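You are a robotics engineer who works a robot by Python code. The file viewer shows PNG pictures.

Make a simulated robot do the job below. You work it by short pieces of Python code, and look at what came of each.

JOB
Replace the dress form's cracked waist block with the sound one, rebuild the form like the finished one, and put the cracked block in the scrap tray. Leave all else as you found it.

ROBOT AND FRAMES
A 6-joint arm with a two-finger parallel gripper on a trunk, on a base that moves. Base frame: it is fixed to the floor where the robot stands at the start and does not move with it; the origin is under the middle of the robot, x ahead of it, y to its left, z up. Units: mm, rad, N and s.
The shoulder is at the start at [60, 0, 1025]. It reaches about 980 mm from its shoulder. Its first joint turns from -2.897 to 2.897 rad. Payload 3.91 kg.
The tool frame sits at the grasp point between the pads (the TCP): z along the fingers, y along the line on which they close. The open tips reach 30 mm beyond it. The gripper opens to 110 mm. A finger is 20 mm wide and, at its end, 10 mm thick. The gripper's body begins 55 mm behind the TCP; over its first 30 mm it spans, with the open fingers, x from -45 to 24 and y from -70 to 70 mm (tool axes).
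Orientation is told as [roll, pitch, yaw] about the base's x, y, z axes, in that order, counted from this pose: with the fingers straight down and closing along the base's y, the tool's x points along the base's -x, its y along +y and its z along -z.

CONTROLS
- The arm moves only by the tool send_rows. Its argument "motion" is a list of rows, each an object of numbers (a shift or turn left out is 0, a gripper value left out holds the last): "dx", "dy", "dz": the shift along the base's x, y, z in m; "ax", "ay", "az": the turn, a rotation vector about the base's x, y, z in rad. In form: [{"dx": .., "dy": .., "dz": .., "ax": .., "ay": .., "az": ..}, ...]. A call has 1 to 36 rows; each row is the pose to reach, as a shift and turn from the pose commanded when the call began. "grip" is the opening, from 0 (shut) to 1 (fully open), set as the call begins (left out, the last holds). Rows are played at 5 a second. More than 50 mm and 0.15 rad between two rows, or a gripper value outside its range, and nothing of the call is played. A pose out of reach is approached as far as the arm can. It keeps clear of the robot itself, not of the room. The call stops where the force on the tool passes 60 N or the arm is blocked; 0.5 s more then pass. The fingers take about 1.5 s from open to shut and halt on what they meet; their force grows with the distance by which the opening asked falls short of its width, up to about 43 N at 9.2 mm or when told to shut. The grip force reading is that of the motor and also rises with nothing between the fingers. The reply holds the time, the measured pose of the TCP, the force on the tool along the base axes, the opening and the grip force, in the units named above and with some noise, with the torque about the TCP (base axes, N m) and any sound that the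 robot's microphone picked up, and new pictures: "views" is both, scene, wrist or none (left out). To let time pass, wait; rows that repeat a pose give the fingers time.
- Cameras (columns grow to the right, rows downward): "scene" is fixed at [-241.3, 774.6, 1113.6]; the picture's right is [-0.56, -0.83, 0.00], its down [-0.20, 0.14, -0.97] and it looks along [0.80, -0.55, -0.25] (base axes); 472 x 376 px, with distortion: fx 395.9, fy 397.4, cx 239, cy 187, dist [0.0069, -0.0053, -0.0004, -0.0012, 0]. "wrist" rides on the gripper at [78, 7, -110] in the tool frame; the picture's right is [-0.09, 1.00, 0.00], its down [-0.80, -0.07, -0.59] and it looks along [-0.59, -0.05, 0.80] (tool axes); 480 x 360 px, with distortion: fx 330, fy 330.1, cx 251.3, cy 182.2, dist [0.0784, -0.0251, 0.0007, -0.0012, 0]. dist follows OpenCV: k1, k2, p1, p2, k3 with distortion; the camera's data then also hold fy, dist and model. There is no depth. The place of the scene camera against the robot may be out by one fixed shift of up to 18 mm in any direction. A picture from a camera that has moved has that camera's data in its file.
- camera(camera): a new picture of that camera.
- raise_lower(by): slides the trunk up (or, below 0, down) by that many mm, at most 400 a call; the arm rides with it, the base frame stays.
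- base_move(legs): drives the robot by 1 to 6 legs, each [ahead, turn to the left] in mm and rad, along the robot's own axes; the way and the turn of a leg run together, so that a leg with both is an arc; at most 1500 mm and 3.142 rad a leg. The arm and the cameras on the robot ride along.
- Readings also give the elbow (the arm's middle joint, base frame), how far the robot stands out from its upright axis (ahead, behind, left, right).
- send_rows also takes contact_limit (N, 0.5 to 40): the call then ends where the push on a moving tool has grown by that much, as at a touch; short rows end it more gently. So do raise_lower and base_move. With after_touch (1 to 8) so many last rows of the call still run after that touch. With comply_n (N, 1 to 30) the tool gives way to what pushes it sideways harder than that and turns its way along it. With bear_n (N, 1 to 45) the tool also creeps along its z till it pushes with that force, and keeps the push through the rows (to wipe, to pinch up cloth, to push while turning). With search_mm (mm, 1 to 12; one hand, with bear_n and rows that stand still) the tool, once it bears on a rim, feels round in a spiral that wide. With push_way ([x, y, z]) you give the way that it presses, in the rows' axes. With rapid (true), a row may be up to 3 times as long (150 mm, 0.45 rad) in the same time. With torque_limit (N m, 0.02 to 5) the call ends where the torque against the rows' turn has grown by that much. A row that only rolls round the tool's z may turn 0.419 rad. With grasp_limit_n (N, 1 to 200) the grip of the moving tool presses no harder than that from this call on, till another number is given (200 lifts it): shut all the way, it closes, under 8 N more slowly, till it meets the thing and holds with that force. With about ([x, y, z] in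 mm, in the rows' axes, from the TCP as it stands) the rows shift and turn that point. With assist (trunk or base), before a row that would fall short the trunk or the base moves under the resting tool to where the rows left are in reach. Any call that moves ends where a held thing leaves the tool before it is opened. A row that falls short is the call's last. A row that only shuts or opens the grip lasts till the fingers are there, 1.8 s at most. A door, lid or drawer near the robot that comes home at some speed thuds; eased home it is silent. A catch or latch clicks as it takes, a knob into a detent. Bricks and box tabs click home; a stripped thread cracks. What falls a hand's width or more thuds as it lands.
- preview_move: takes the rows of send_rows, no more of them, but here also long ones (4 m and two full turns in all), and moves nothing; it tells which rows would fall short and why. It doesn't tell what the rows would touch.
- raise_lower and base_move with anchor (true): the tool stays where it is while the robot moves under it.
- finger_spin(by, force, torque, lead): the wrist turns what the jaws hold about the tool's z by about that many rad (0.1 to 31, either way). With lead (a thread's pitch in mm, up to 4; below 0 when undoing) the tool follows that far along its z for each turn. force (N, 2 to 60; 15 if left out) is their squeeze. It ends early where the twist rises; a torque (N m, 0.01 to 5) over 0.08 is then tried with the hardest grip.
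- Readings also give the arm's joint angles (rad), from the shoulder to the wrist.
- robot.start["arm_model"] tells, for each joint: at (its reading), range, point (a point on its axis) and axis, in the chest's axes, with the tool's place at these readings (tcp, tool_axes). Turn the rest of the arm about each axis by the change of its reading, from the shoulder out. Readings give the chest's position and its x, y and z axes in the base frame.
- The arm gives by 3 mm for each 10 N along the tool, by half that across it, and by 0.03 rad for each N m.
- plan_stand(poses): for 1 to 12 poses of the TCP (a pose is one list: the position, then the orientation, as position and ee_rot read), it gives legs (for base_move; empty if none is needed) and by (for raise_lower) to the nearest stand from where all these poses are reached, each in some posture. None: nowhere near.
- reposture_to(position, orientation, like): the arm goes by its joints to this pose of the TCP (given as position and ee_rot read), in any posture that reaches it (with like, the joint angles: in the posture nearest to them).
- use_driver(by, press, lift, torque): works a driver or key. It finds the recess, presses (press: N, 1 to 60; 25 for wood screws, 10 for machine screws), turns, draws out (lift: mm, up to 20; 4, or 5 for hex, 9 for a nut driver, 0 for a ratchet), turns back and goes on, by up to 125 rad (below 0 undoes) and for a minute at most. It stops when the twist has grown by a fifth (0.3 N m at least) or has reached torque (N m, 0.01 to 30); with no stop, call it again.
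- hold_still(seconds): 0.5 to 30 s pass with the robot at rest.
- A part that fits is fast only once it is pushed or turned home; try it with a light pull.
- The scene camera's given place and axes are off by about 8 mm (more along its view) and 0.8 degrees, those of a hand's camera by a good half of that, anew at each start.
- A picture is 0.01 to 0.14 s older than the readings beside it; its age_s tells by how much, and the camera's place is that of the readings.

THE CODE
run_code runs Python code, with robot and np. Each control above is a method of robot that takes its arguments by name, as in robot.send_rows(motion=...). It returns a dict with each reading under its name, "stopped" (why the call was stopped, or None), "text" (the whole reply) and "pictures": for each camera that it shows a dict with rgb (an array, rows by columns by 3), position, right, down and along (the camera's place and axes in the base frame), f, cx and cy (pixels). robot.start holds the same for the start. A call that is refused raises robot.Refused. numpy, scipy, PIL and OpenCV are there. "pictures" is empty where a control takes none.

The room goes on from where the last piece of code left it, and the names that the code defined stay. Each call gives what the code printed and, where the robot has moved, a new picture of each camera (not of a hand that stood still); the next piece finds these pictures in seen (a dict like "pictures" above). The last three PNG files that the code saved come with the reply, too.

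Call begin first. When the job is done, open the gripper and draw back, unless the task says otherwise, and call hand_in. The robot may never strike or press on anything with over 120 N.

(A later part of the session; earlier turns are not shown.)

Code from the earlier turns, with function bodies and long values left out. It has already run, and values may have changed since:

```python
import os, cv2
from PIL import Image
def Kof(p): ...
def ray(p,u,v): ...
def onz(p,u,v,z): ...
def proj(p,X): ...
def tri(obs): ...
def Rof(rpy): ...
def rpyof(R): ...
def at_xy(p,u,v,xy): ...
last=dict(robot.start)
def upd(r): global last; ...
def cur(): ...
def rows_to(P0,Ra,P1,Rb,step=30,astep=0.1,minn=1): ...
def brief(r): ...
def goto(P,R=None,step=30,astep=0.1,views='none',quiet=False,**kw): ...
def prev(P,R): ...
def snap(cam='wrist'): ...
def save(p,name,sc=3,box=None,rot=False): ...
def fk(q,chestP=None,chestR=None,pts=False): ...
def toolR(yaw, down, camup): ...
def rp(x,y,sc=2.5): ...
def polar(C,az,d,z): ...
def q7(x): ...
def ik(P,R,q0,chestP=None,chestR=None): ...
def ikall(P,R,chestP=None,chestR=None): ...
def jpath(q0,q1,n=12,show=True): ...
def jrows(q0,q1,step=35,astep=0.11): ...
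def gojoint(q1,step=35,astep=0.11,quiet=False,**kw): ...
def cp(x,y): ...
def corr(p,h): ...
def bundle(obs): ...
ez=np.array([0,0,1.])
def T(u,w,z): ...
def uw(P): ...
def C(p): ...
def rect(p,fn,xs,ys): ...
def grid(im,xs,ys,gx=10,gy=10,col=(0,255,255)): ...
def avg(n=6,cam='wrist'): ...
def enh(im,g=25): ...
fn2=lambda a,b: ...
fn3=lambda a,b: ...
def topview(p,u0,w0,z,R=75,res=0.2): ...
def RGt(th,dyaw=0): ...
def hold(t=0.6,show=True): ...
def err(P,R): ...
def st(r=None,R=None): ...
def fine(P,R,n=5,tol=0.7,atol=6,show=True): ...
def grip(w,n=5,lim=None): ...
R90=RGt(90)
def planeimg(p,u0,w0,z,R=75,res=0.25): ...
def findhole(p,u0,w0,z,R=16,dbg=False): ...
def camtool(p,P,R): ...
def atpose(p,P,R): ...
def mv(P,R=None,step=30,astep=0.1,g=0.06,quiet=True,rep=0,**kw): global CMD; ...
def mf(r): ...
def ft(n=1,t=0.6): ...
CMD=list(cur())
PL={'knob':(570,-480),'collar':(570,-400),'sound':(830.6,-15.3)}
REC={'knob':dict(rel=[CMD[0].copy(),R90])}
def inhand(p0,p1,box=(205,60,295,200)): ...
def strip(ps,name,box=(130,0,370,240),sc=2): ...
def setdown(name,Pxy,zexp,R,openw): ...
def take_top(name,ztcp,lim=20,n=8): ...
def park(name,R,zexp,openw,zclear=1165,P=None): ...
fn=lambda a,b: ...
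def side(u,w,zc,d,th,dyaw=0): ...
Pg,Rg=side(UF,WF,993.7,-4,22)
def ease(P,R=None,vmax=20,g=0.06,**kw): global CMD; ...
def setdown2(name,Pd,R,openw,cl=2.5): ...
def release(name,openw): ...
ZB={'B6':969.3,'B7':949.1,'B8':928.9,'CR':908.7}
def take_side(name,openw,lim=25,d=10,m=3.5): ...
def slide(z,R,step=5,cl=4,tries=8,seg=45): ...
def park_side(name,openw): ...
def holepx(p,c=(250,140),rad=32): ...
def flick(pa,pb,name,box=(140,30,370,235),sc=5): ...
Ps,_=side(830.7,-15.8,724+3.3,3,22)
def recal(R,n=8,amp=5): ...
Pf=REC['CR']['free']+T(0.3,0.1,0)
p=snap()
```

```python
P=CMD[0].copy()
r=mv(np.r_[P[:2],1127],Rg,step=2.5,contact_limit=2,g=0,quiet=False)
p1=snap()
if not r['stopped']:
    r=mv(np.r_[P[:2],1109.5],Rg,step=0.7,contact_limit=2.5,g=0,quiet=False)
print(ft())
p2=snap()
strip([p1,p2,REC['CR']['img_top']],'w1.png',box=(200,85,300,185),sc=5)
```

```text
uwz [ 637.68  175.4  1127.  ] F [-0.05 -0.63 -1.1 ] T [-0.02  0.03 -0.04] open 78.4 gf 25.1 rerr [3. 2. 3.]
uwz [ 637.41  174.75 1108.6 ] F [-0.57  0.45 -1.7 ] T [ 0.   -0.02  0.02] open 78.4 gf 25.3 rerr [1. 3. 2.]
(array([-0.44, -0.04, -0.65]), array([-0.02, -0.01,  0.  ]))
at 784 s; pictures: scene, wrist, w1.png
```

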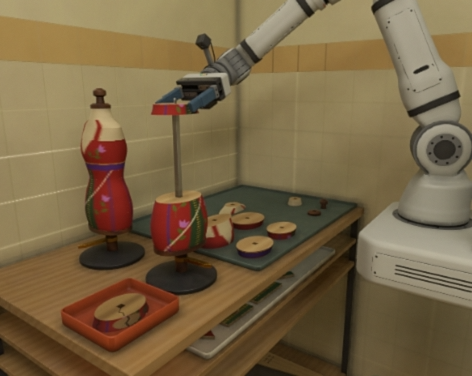

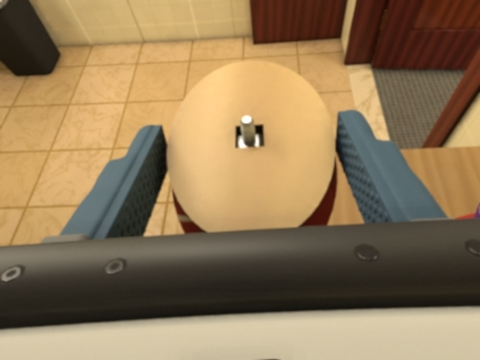

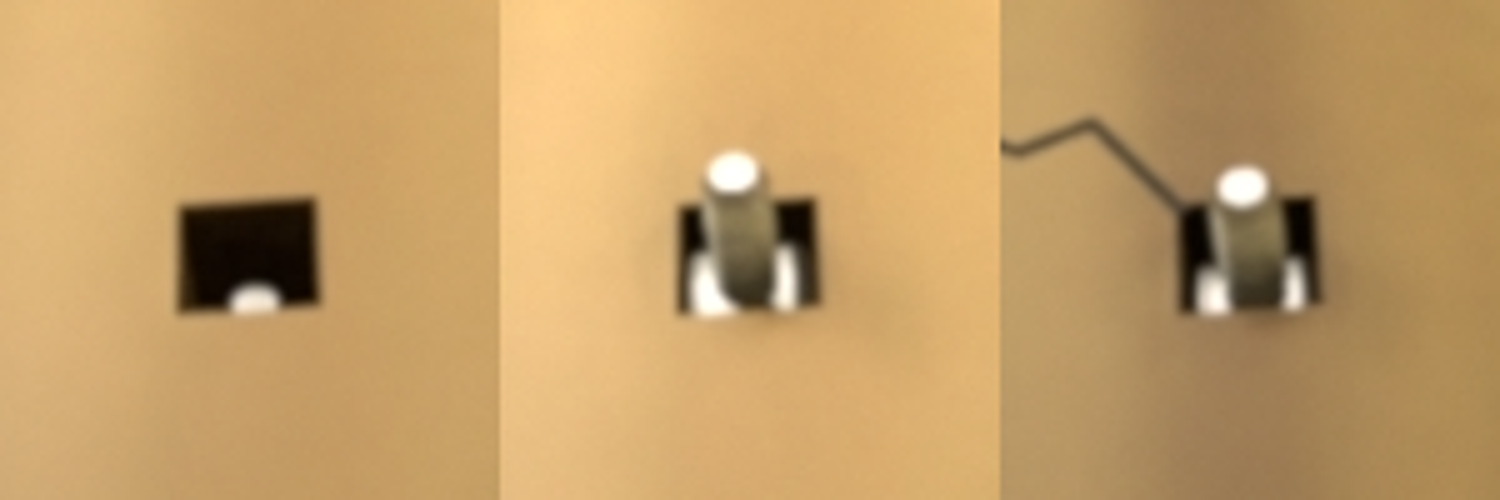

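```python
def seat(name,zexp,R,cl=3):
    if not slide(zexp+5,R): print('slide failed');return False
    r=mv(np.r_[CMD[0][:2],zexp-4],R,step=0.5,contact_limit=cl,g=0)
    F,Tq=ft();print('seat',uw(CMD[0]),'exp',zexp,'F',F,Tq,bool(r['stopped']))
    return bool(r['stopped']) and abs(CMD[0][2]-zexp)<2.5
mv(CMD[0]+T(-0.3,0.2,0),Rg,g=0)
ok=seat('sound',933.0,Rg)
strip([snap(),REC['CR']['img']],'w1.png',box=(110,0,400,240),sc=2.4)
save(snap('scene'),'s1.png',9,box=(135,140,245,260))
```

```text
z 1064.5 [637.08 175.94] F [ 0.24  0.12 -0.26] T [ 0.02 -0.04  0.03] 
  z 1019.5 [637.08 175.94] F [-0.18 -0.48 -0.3 ] T [-0.02  0.02 -0.01] 
  z 974.5 [637.08 175.94] F [ 0.11 -0.09 -0.3 ] T [-0.04 -0.01 -0.04] 
  z 938.0 [637.08 175.94] F [-0.11  0.35 -0.43] T [-0.03 -0.01  0.04] 
uwz [638.08 175.56 932.5 ] F [-0.83  0.35  2.2 ] T [ 0.03 -0.05  0.  ] open 78.4 gf 24.7 rerr [6. 0. 2.]
   > stopped in row 12: the force on the tool changed by as much as was asked; the commanded pose now lies on the row's line, as far along as the tool got
seat [637.08 175.94 932.5 ] exp 933.0 F [0.98 0.97 1.47] [ 0.07 -0.07 -0.01] True
at 799 s; pictures: scene, wrist, w1.png, s1.png
```

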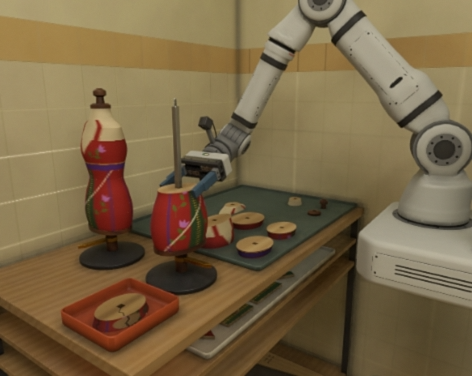

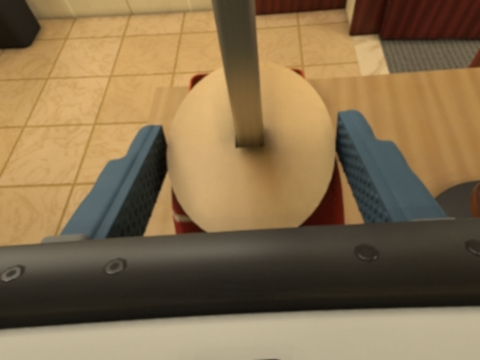

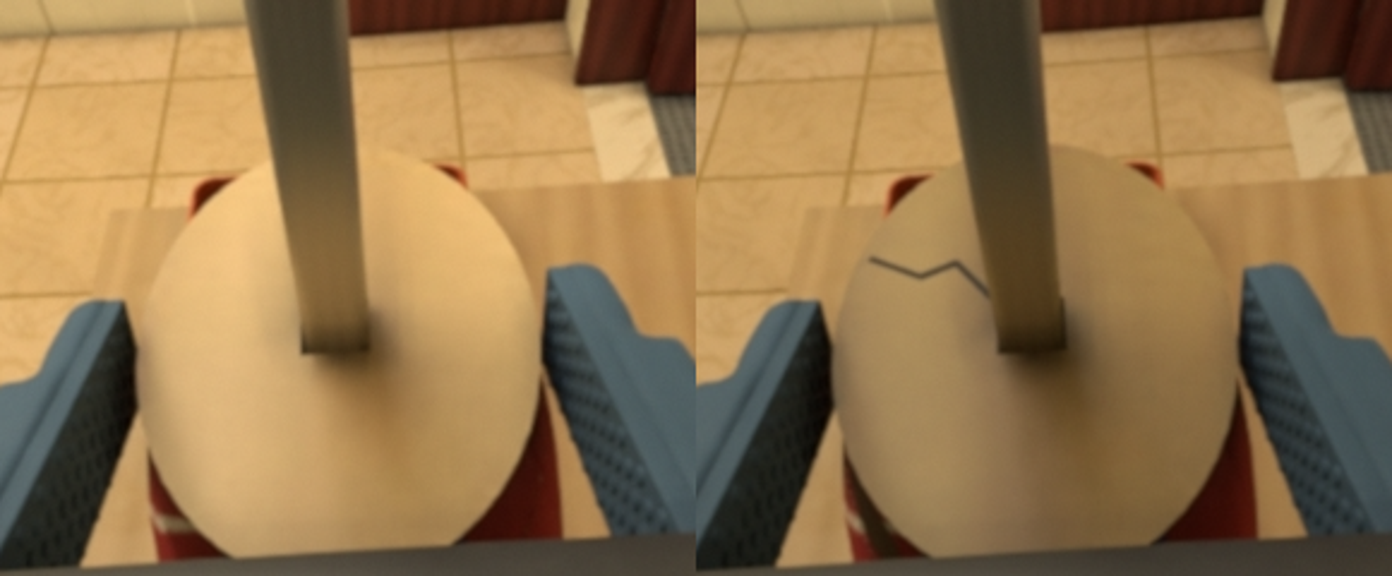

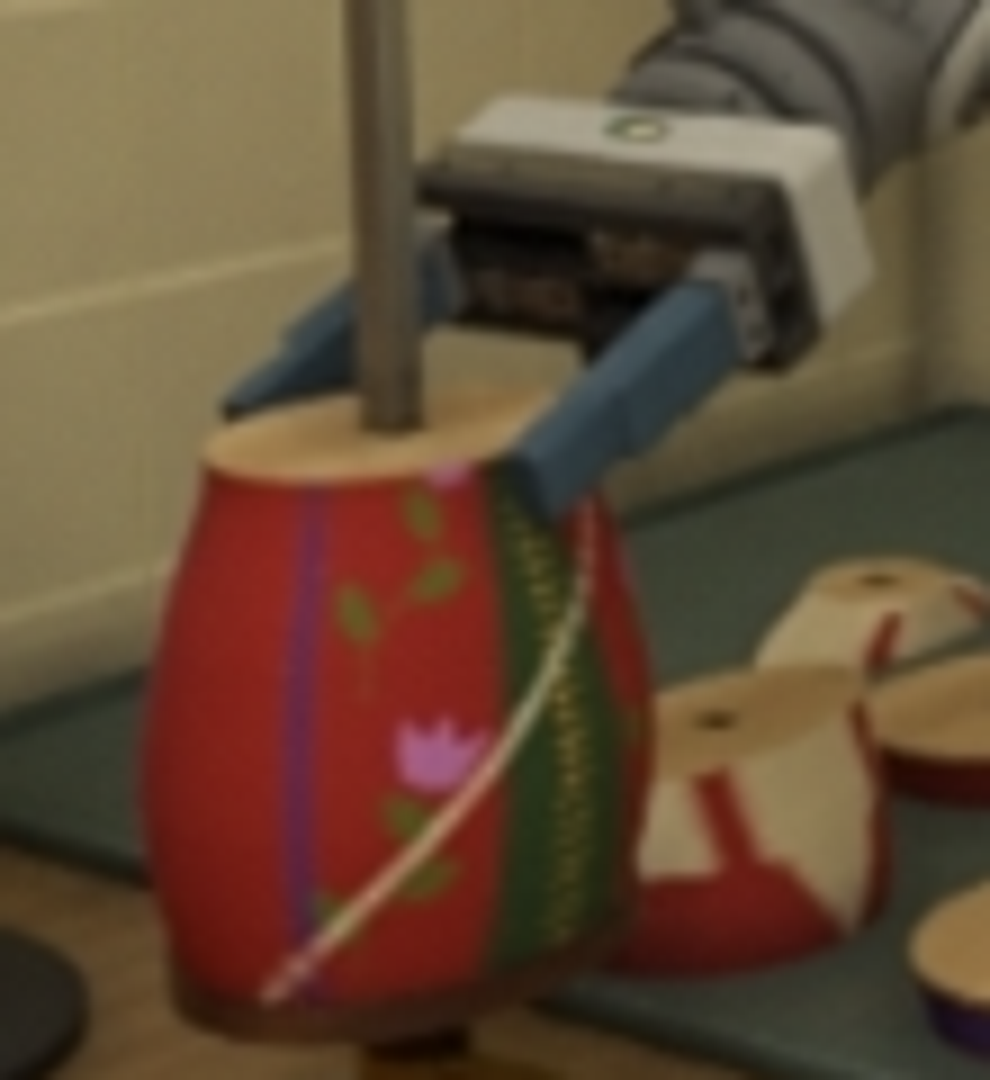

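```python
def leave(openw):
    w=last['opening']
    upd(robot.send_rows(motion=[dict(dx=0)]*3,grip=min(1,(w+5)/110)))
    upd(robot.send_rows(motion=[dict(dx=0)]*3,grip=min(1,openw/110)))
    mv(CMD[0]+T(0,-45,0),Rg,step=5,contact_limit=3)
    mv(CMD[0]+T(0,-90,10),Rg,step=20)
def fetch_side(name,openw,lim=25,c=(250,145),su=2.25,sw=1.75):
    Pr=REC[name]['rel'][0]+0.4*ez
    upd(robot.send_rows(motion=[dict(dx=0)]*2,grip=openw/110))
    mv(Pr+T(0,-10,130),Rg)
    mv(Pr+T(0,-10,35),Rg,step=20)
    r=mv(Pr,Rg,step=4,contact_limit=2.5)
    if r['stopped']: return None
    ref=holepx(REC[name]['img_free'],c)
    h=holepx(snap(),c);print('open',h,'ref',ref)
    d=T((h[0]-ref[0])/su,-(h[1]-ref[1])/sw,0)
    if np.linalg.norm(d)>5: return None
    if np.linalg.norm(d)>0.5:
        mv(CMD[0]+d,Rg,rep=1,g=0);h=holepx(snap(),c);print('open2',h)
    grip(0,8,lim)
    mv(CMD[0]+15*ez,Rg,step=2,contact_limit=5)
    p=snap();h=holepx(p,c);print('held',h,'open',last['opening'],'ref',REC[name]['w'])
    flick(REC[name]['img_free'],p,'w2.png',box=(110,0,400,235),sc=3.5)
    return T(-(h[0]-ref[0])/su,(h[1]-ref[1])/sw,0)
def to_post(name,dd):
    top=1130-ZB[name]+REC[name]['grip'][0][2]
    ease(CMD[0]+T(0,0,top-CMD[0][2]),vmax=30)
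    Pf=np.r_[REC[name]['top'][:2],top]+dd+T(0.1,0.1,0)
    ease(Pf,vmax=25)
    recal(Rg,6)
    mv(Pf,Rg,g=0,quiet=False)
def thread(name):
    top=CMD[0][2];P=CMD[0].copy()
    r=mv(P-27*ez,Rg,step=2.5,contact_limit=2,g=0)
    p1=snap()
    if not r['stopped']: r=mv(P-45*ez,Rg,step=0.7,contact_limit=2.5,g=0)
    print('thread',uw(CMD[0]),ft())
    p2=snap()
    strip([p1,p2,REC[name]['img_top']],'w1.png',box=(200,90,300,190),sc=4)
    return not r['stopped']
leave(98)
dd=fetch_side('B8',94)
if dd is not None and np.linalg.norm(dd)<2:
    print(uw(dd));to_post('B8',dd);ok=thread('B8');print(ok)
```

```text
open [247.7  148.26  25.73] ref [249.48 148.68  25.71]
open2 [250.74 147.42  25.69]
uwz [ 576.24 -183.71  748.1 ] F [ 0.09 -0.04  1.7 ] T [0.08 0.01 0.05] open 78.0 gf 22.9
   > mean force: [-0.08, -0.1, 0.83]
held [249.48 147.92  25.65] open 78.0 ref 78.4
[ 0.   -0.44  0.  ]
offset [ 0.45 -1.34  0.93] sd [0.66 0.84 0.76] rerr [2. 1. 1.]
uwz [ 636.26  181.85 1155.6 ] F [-0.7  0.4 -1. ] T [-0.01 -0.04  0.02] open 78.0 gf 23.2 rerr [2. 1. 1.]
uwz [ 638.26  183.51 1120.1 ] F [-0.02 -0.32 -0.2 ] T [-0.03 -0.01  0.02] open 78.0 gf 23.8 rerr [4. 1. 4.]
   > stopped in row 11: the force on the tool changed by as much as was asked; the commanded pose now lies on the row's line, as far along as the tool got
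thread [ 637.06  182.62 1120.1 ] (array([ 0.09, -0.55, -0.58]), array([-0.07, -0.  ,  0.  ]))
False
at 836 s; pictures: scene, wrist, w2.png, w1.png
```

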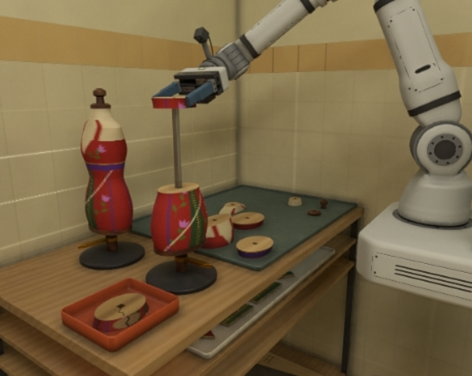

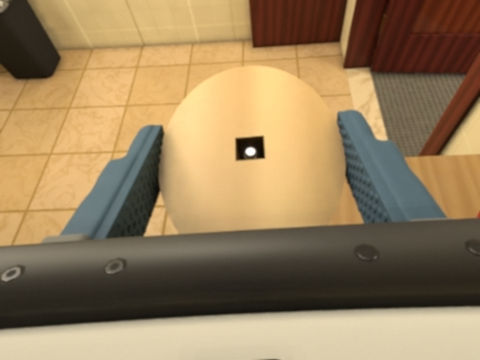

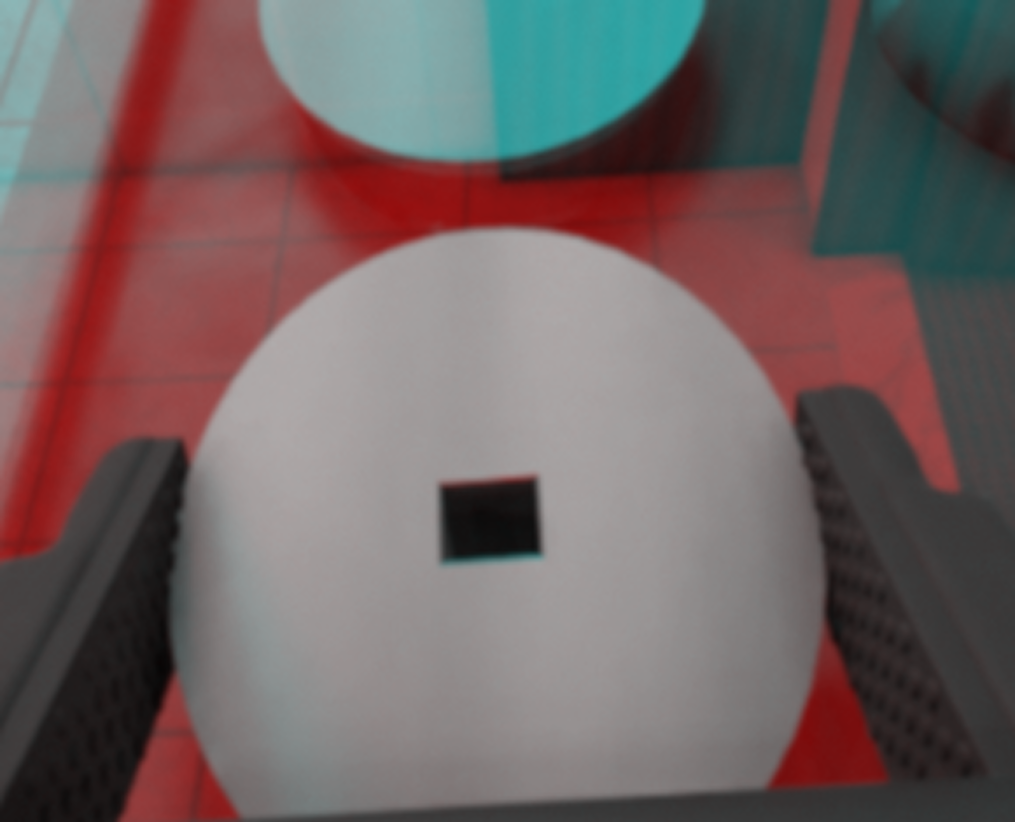

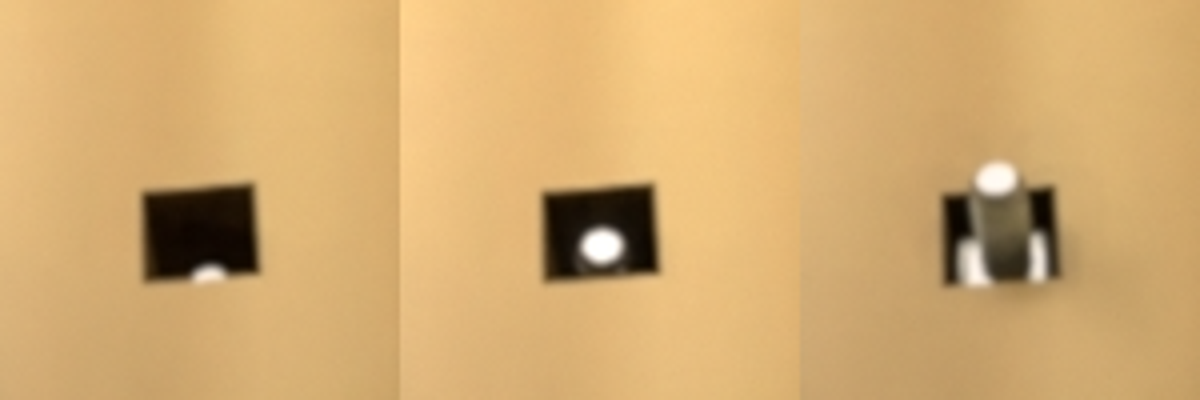

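```python
mv(CMD[0]+T(0,-0.7,1.5),Rg,g=0,rep=1)
r=mv(np.r_[CMD[0][:2],1109.6],Rg,step=0.5,contact_limit=3,g=0,quiet=False)
print(ft())
strip([snap(),REC['B8']['img_top']],'w1.png',box=(200,90,300,190),sc=5)
```

```text
uwz [ 636.93  182.66 1111.7 ] F [ 0.75 -0.53  0.2 ] T [-0.02 -0.01 -0.01] open 78.0 gf 22.7 rerr [4. 1. 4.]
(array([-0.19,  0.06, -0.21]), array([ 0.02,  0.01, -0.04]))
at 843 s; pictures: scene, wrist, w1.png
```

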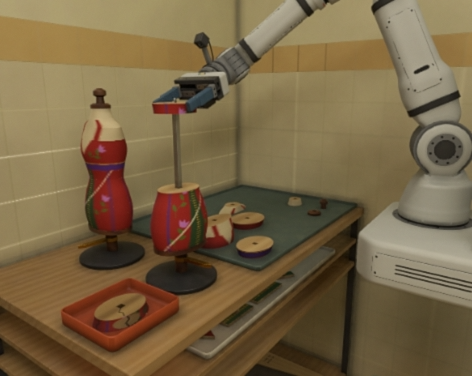

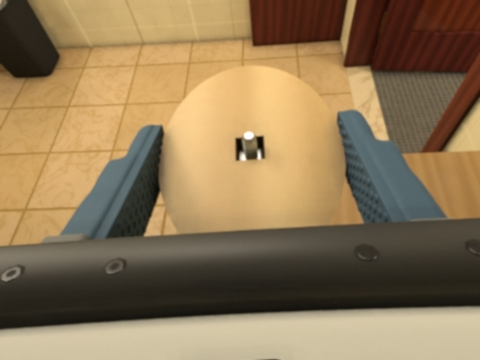

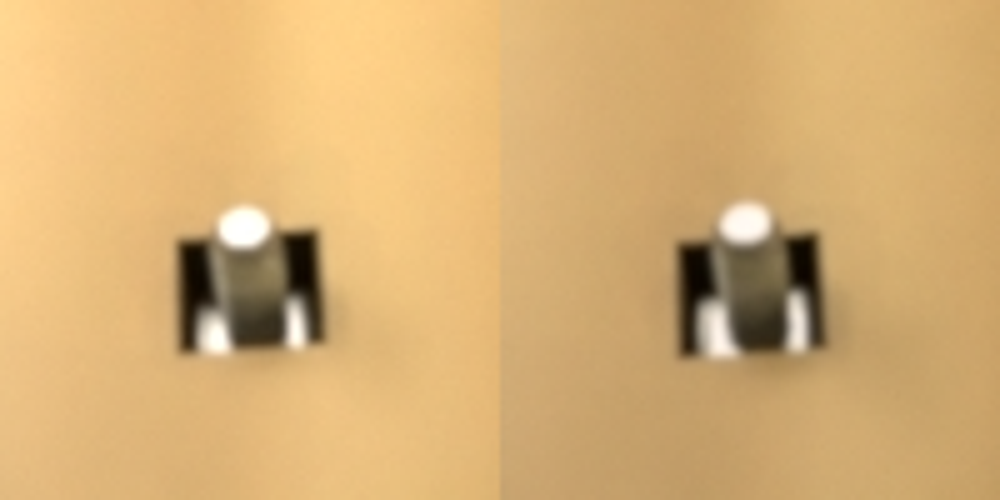

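```python
mv.__defaults__=(None,30,0.1,0.0,True,0); ease.__defaults__=(None,20,0.0)
OFF=T(0,-0.6,0)
def to_post(name,dd):
    top=1130-ZB[name]+REC[name]['grip'][0][2]
    ease(CMD[0]+T(0,0,top-CMD[0][2]),vmax=30)
    Pf=T(637.1,uw(REC[name]['grip'][0])[1],top)+dd+OFF
    ease(Pf+5*ez,vmax=25)
    mv(Pf,Rg,quiet=False)
ok=seat('B8',REC['B8']['grip'][0][2]-0.8,Rg)
save(snap('scene'),'s1.png',7,box=(135,140,245,260))
if ok:
    leave(96)
    dd=fetch_side('B7',102)
    if dd is not None and np.linalg.norm(dd)<2:
        print(uw(dd));to_post('B7',dd);ok=thread('B7');print(ok)
```

```text
z 1064.6 [637.06 181.92] F [ 0.58  0.21 -0.74] T [-0.03  0.01  0.  ] 
  z 1019.6 [637.06 181.92] F [-0.01 -0.15 -0.78] T [-0.    0.04  0.03] 
  z 974.6 [637.06 181.92] F [ 1.67 -1.26 -1.26] T [-0.02  0.02 -0.05] 
  z 957.7 [637.34 181.71] F [ 0.12  0.2  -0.31] T [-0.01 -0.01  0.01] 
uwz [636.19 182.96 955.  ] F [ 2.45 -0.37 -0.7 ] T [-0.02 -0.02 -0.02] open 78.0 gf 23.6 rerr [5. 0. 3.]
   > stopped in row 10: the force on the tool changed by as much as was asked; the commanded pose now lies on the row's line, as far along as the tool got
seat [637.34 181.71 955.  ] exp 952.6694341672564 F [ 1.13 -0.83 -0.15] [ 0.04 -0.01 -0.03] True
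open [251.32 149.46  25.66] ref [249.67 148.43  25.75]
open2 [250.85 149.87  25.81]
uwz [575.44 -32.48 747.5 ] F [-0.32  0.02  0.7 ] T [0.04 0.01 0.02] open 87.4 gf 23.5
   > mean force: [-0.19, -0.01, 0.93]
held [249.82 150.73  25.77] open 87.4 ref 87.0
[-0.07  1.32  0.  ]
uwz [ 636.93  185.26 1155.1 ] F [-0.12 -0.28 -1.4 ] T [0.03 0.01 0.03] open 87.4 gf 23.5 rerr [ 4.  2. -1.]
uwz [ 634.94  184.14 1120.8 ] F [-0.29 -0.96  1.9 ] T [ 0.02 -0.01 -0.01] open 87.4 gf 23.5 rerr [ 4.  1. -2.]
   > stopped in row 11: the force on the tool changed by as much as was asked; the commanded pose now lies on the row's line, as far along as the tool got
thread [ 637.03  183.56 1120.8 ] (array([ 0.46, -0.64,  1.79]), array([-0.01, -0.01, -0.03]))
False
at 888 s; pictures: scene, wrist, s1.png, w2.png, w1.png
```

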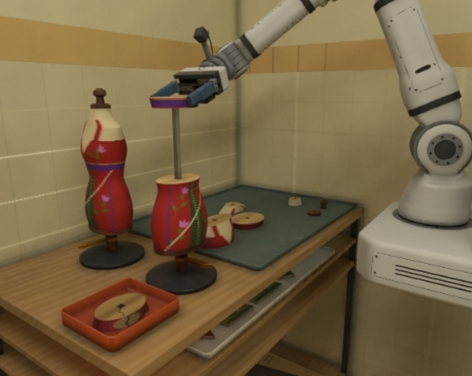

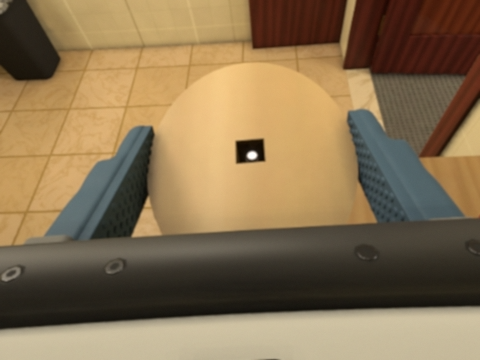

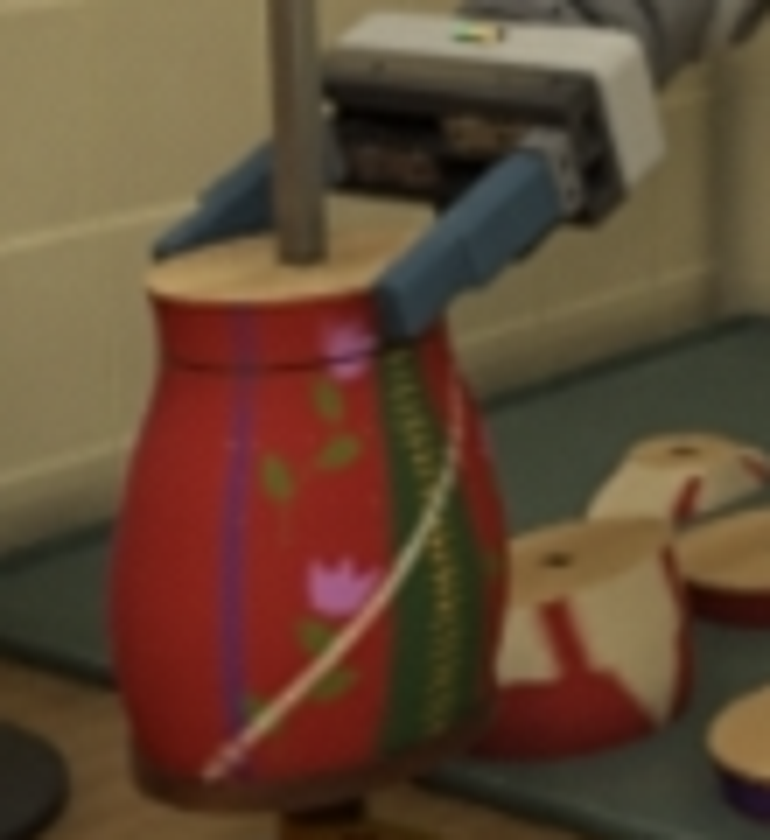

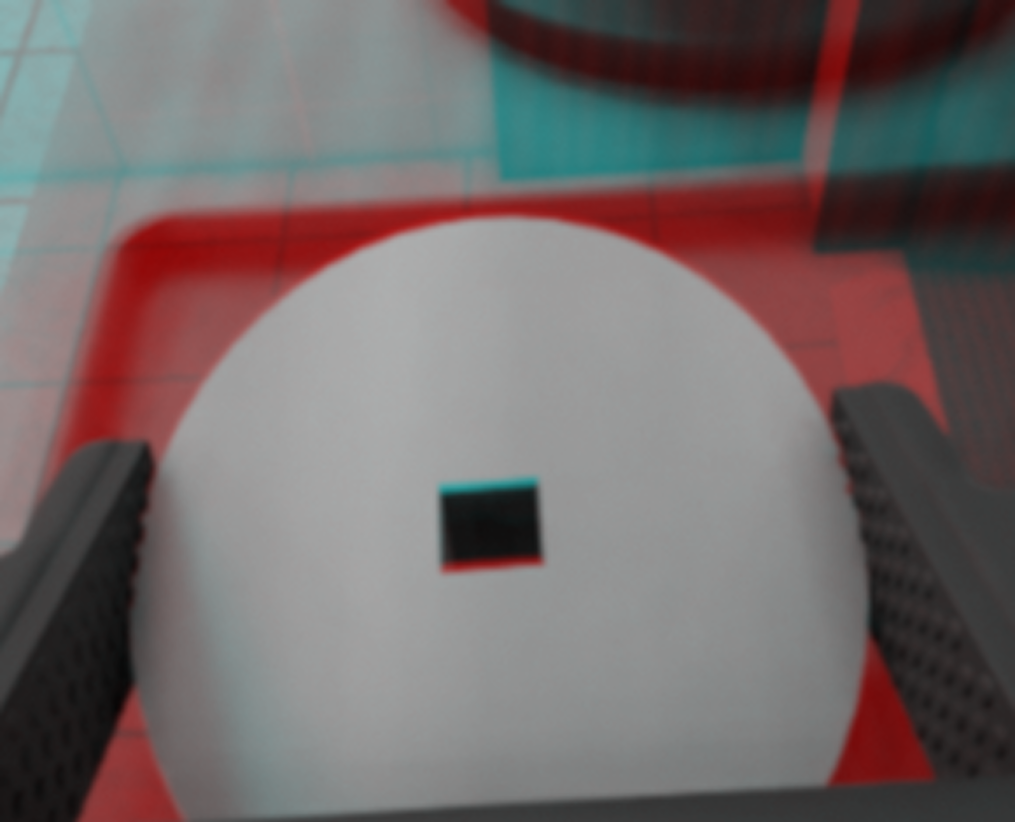

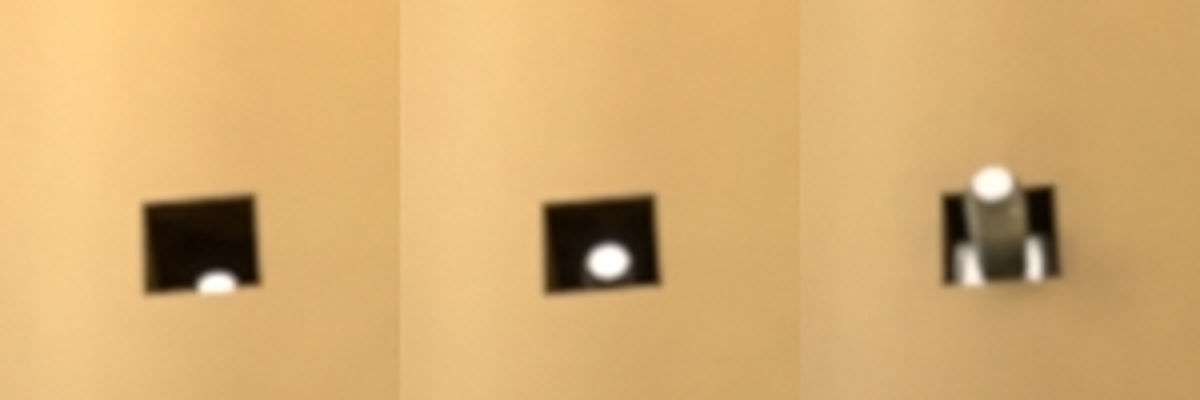

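```python
def studpx(p,h,rad=11):
    x0,y0=int(round(h[0]))-rad,int(round(h[1]))-rad
    g=p['rgb'][y0:y0+2*rad+1,x0:x0+2*rad+1,2].astype(float)
    m=g>max(0.75*g.max(),150)
    if m.sum()<5: return None
    yy,xx=np.nonzero(m);return np.array([x0+xx.mean(),y0+yy.mean()])
def retry(name,zend,h,n=3):
    for i in range(n):
        s_=studpx(snap(),h)
        if s_ is None: return False
        d=np.clip([(s_[0]-h[0])/2.25,-((s_[1]-h[1])-2.3)/1.75],-1.2,1.2);print('stud',s_-h[:2],'shift',d)
        mv(CMD[0]+T(d[0],d[1],2.0),Rg,rep=1)
        r=mv(np.r_[CMD[0][:2],zend],Rg,step=0.5,contact_limit=3)
        if not r['stopped']: return True
    return False
def seat(name,zexp,R,cl=3):
    if not slide(zexp+5,R): print('slide failed');return False
    for i in range(5):
        r=mv(np.r_[CMD[0][:2],zexp-4],R,step=0.5,contact_limit=cl,g=0)
        F,Tq=ft();print('seat',uw(CMD[0]),'exp',zexp,'F',F,Tq,bool(r['stopped']))
        if F[2]-W0N[name]>0.8 and F[2]-W0N[name]>0.7*np.hypot(F[0],F[1]) and abs(CMD[0][2]-zexp)<2.5: return True
        if not r['stopped']: return False
        mv(CMD[0]+T(*np.clip(F[:2]/6,-0.4,0.4),0),R);cl+=0.5
    return False
W0N={'B7':-0.5,'B6':-0.8,'ST':-2.3,'B2':-0.3,'B1':-0.1,'collar':-0.1}
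ok=retry('B7',1109.5,np.array([249.82,150.73]));print(ok,uw(CMD[0]))
if ok:
    ok=seat('B7',REC['B7']['grip'][0][2]-0.3,Rg)
    save(snap('scene'),'s1.png',7,box=(135,130,245,260))
```

```text
stud [1.85 4.25] shift [ 0.82 -1.11]
uwz [ 636.44  182.53 1120.4 ] F [0.12 0.28 0.5 ] T [ 0.04 -0.01 -0.04] open 87.4 gf 23.7 rerr [3. 1. 2.]
   > stopped in row 8: the force on the tool changed by as much as was asked; the commanded pose now lies on the row's line, as far along as the tool got
stud [1.1  2.12] shift [0.49 0.1 ]
uwz [ 637.53  183.59 1116.1 ] F [-0.35 -0.83 -0.6 ] T [-0.   -0.01 -0.01] open 87.4 gf 23.5 rerr [4. 2. 3.]
   > stopped in row 17: the force on the tool changed by as much as was asked; the commanded pose now lies on the row's line, as far along as the tool got
stud [-1.69 -4.82] shift [-0.75  1.2 ]
uwz [ 637.16  184.51 1114.1 ] F [ 0.44 -2.57 -2.4 ] T [-0.07 -0.02 -0.04] open 87.4 gf 23.9 rerr [ 4.  2. -2.]
   > stopped in row 9: the force on the tool changed by as much as was asked; the commanded pose now lies on the row's line, as far along as the tool got
False [ 637.59  183.75 1114.1 ]
at 898 s; pictures: scene, wrist
```

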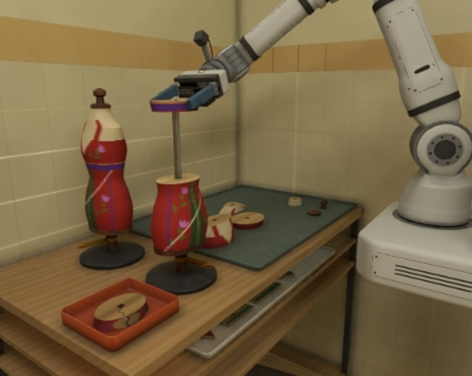

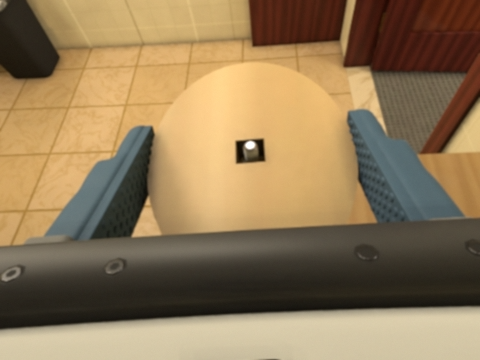

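```python
mv(CMD[0]+T(0.2,-1.0,0),Rg,rep=1);print(ft())
ok=seat('B7',REC['B7']['grip'][0][2]-0.3,Rg);print(ok,uw(CMD[0]))
strip([snap(),REC['B7']['img']],'w1.png',box=(110,0,400,240),sc=2.4)
save(snap('scene'),'s1.png',7,box=(135,130,245,260))
```

```text
(array([ 0.13, -0.14, -0.15]), array([-0.05,  0.02,  0.03]))
  z 1069.1 [637.79 182.75] F [-0.31 -0.09 -1.14] T [-0.03 -0.02  0.02] 
  z 1024.1 [637.79 182.75] F [-0.31  0.02 -0.68] T [-0.   -0.01  0.01] 
  z 979.1 [637.79 182.75] F [ 1.03 -0.24 -0.84] T [-0.03 -0.01 -0.02] 
  z 977.7 [637.96 182.75] F [ 1.32 -0.64 -0.24] T [ 0.03 -0.01 -0.05] 
uwz [636.68 183.63 974.  ] F [-0.78  0.22  1.4 ] T [ 0.04 -0.07 -0.01] open 87.4 gf 23.4 rerr [ 5.  1. -2.]
   > stopped in row 14: the force on the tool changed by as much as was asked; the commanded pose now lies on the row's line, as far along as the tool got
seat [638.18 182.75 974.  ] exp 972.7494341672565 F [-0.42 -0.18  1.53] [ 0.06 -0.04 -0.02] True
True [638.18 182.75 974.  ]
at 913 s; pictures: scene, wrist, w1.png, s1.png
```

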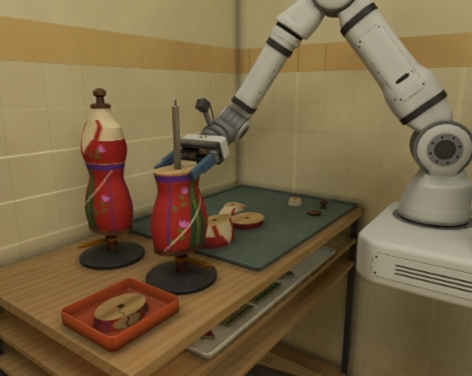

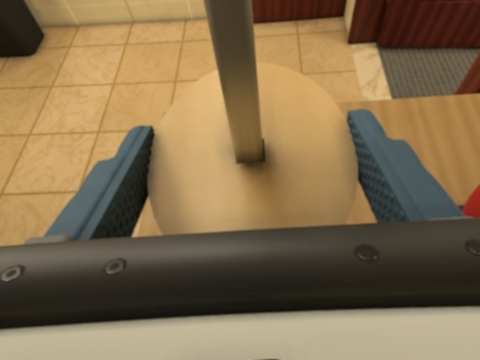

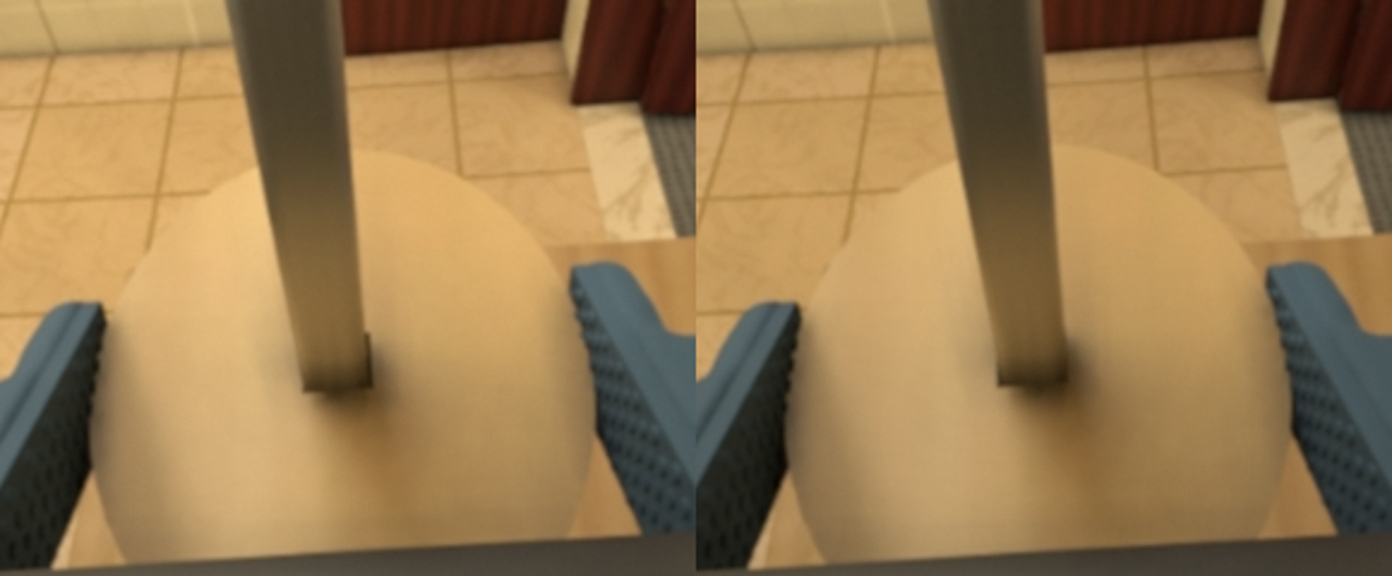

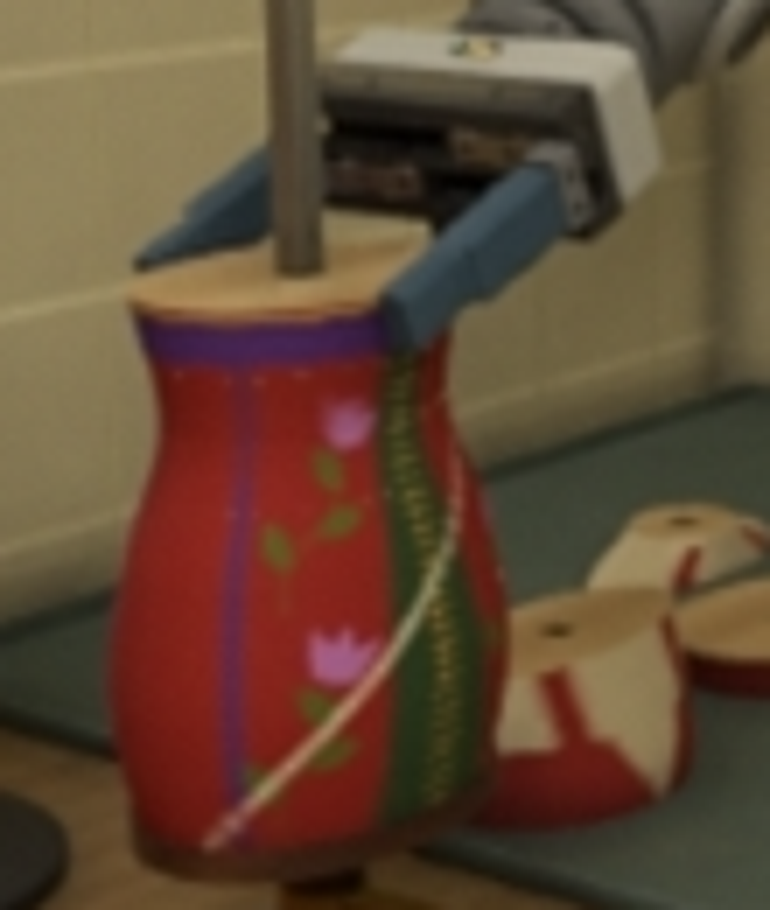

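```python
OFF=T(0.75,-0.7,0)
mv(CMD[0]+T(-0.3,0,0),Rg)
leave(104)
dd=fetch_side('B6',110)
if dd is not None and np.linalg.norm(dd)<2:
    print(uw(dd));hB=holepx(snap(),(250,145));to_post('B6',dd*0.6);ok=thread('B6');print(ok)
```

```text
open [250.39 152.    25.73] ref [249.48 145.86  25.64]
open2 [247.63 145.34  25.27]
uwz [ 705.72 -206.65  748.3 ] F [-0.53 -0.75  1.3 ] T [-0.    0.02 -0.01] open 98.0 gf 23.5
   > mean force: [-0.6, -0.06, 0.97]
held [249.87 145.14  25.08] open 98.0 ref 97.6
[-0.17 -0.41  0.  ]
uwz [ 636.19  182.2  1153.5 ] F [ 0.43  0.25 -0.4 ] T [-0.01  0.02  0.01] open 98.0 gf 24.3 rerr [ 6.  1. -2.]
uwz [ 637.31  183.58 1124.  ] F [ 0.08 -0.58 -0.8 ] T [-0.04 -0.   -0.01] open 98.0 gf 23.9 rerr [ 4.  1. -2.]
   > stopped in row 6: the force on the tool changed by as much as was asked; the commanded pose now lies on the row's line, as far along as the tool got
thread [ 637.75  181.85 1124.  ] (array([ 0.02, -0.78, -0.4 ]), array([-0.04, -0.02, -0.03]))
False
at 947 s; pictures: scene, wrist, w2.png, w1.png
```

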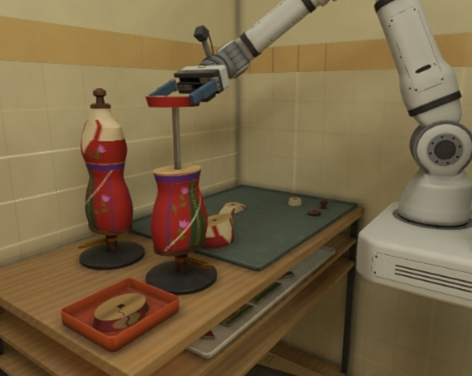

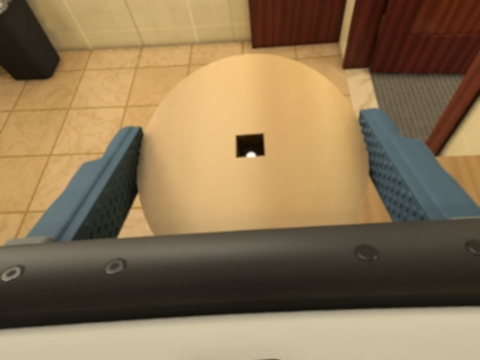

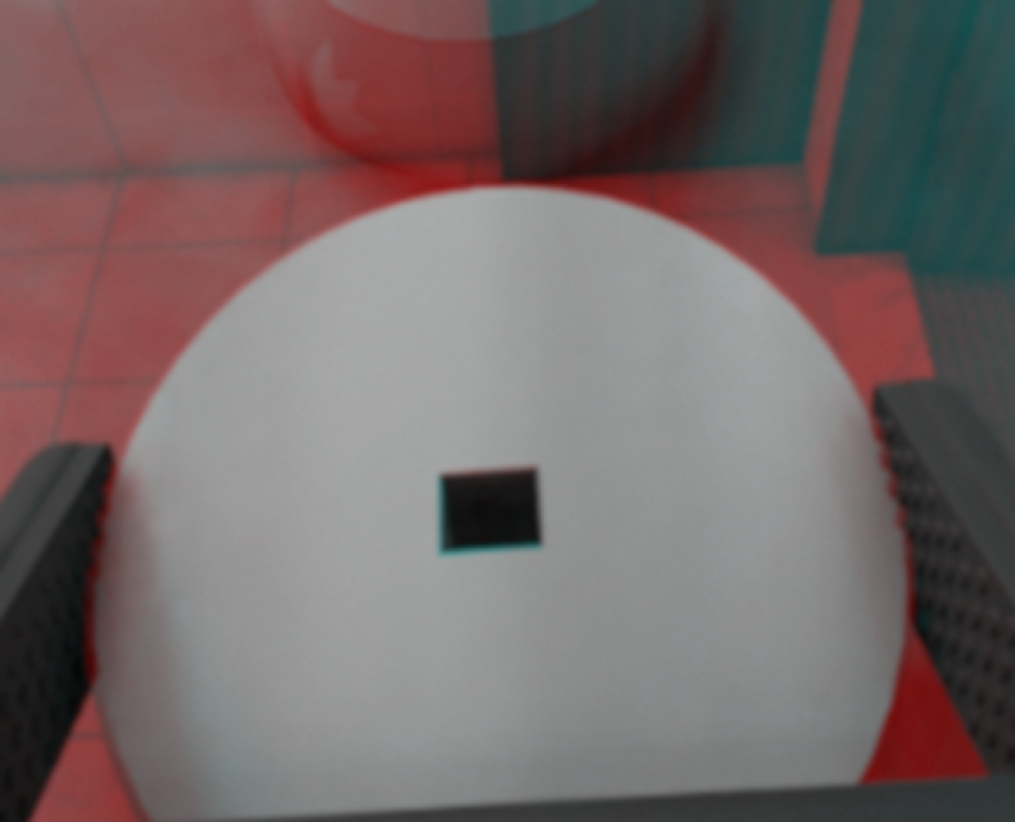

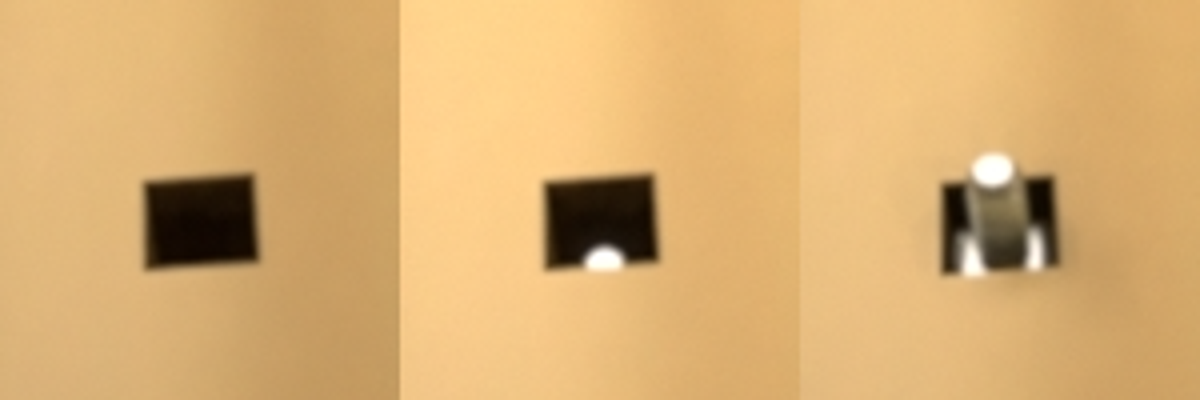

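```python
mv(CMD[0]+T(0.1,-1.6,2),Rg,rep=1)
r=mv(np.r_[CMD[0][:2],1109.5],Rg,step=0.5,contact_limit=3,quiet=False);print(ft())
strip([snap(),REC['B6']['img_top']],'w1.png',box=(200,90,300,190),sc=5)
```

```text
uwz [ 637.33  179.99 1117.3 ] F [-0.01 -0.54 -1.  ] T [-0.05 -0.02  0.  ] open 98.0 gf 23.9 rerr [ 4.  1. -2.]
   > stopped in row 21: the force on the tool changed by as much as was asked; the commanded pose now lies on the row's line, as far along as the tool got
(array([ 0.48, -1.42, -0.52]), array([-0.07, -0.04, -0.02]))
at 953 s; pictures: scene, wrist, w1.png
```

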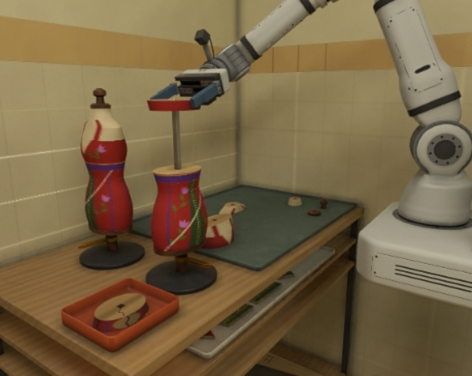

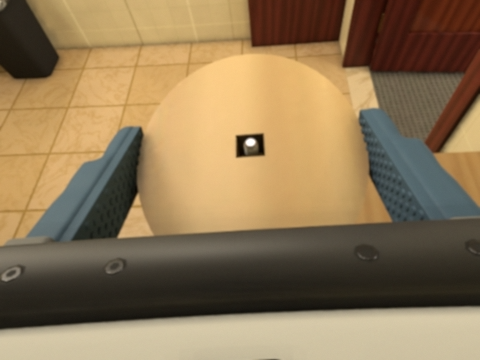

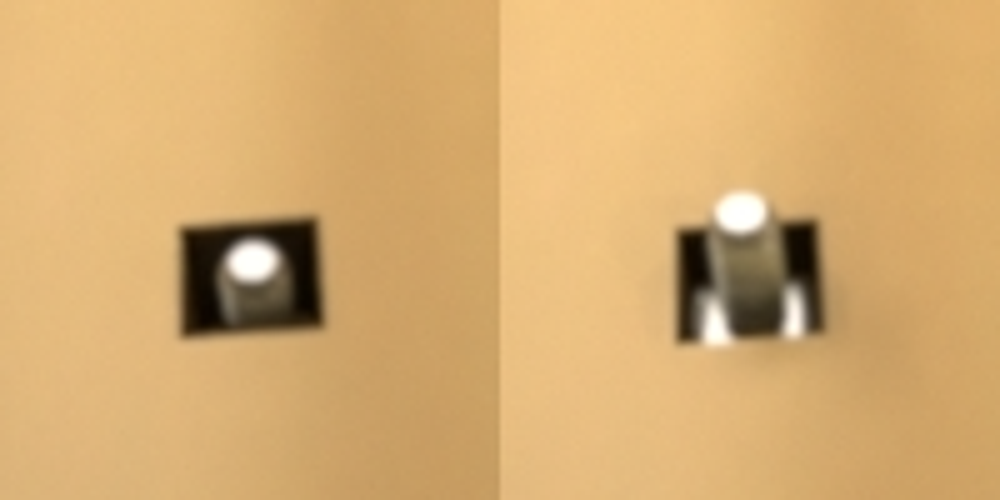

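```python
mv(CMD[0]+T(0.1,-0.5,0),Rg,rep=1)
ok=slide(1100,Rg,step=1.0) and seat('B6',REC['B6']['grip'][0][2]+1,Rg);print(ok,uw(CMD[0]))
strip([snap(),REC['B6']['img']],'w1.png',box=(110,0,400,240),sc=2.4)
save(snap('scene'),'s1.png',7,box=(135,130,245,260))
```

```text
z 1100.0 [637.95 179.75] F [ 0.47  0.26 -1.07] T [ 0.02  0.02 -0.02] 
  z 1055.0 [637.95 179.75] F [-0.05  0.19 -0.79] T [-0.    0.02  0.01] 
uwz [ 637.01  180.78 1046.3 ] F [-0.97 -0.24 -0.7 ] T [ 0.01  0.01 -0.01] open 98.0 gf 23.7 rerr [ 4.  1. -2.]
   > stopped in row 3: the force on the tool changed by as much as was asked; the commanded pose now lies on the row's line, as far along as the tool got
  z 1046.3 [637.95 179.75] F [ 0.19 -0.37 -0.94] T [-0.02 -0.01  0.01] stop
uwz [ 638.43  181.59 1034.6 ] F [ 0.24 -0.97 -1.2 ] T [0.   0.01 0.01] open 98.0 gf 23.9 rerr [ 4.  1. -2.]
   > stopped in row 4: the force on the tool changed by as much as was asked; the commanded pose now lies on the row's line, as far along as the tool got
  z 1034.6 [637.95 179.75] F [-0.04 -0.26 -0.67] T [-0.02 -0.02  0.01] stop
slide failed
False [ 637.95  179.75 1034.6 ]
at 964 s; pictures: scene, wrist, w1.png, s1.png
```

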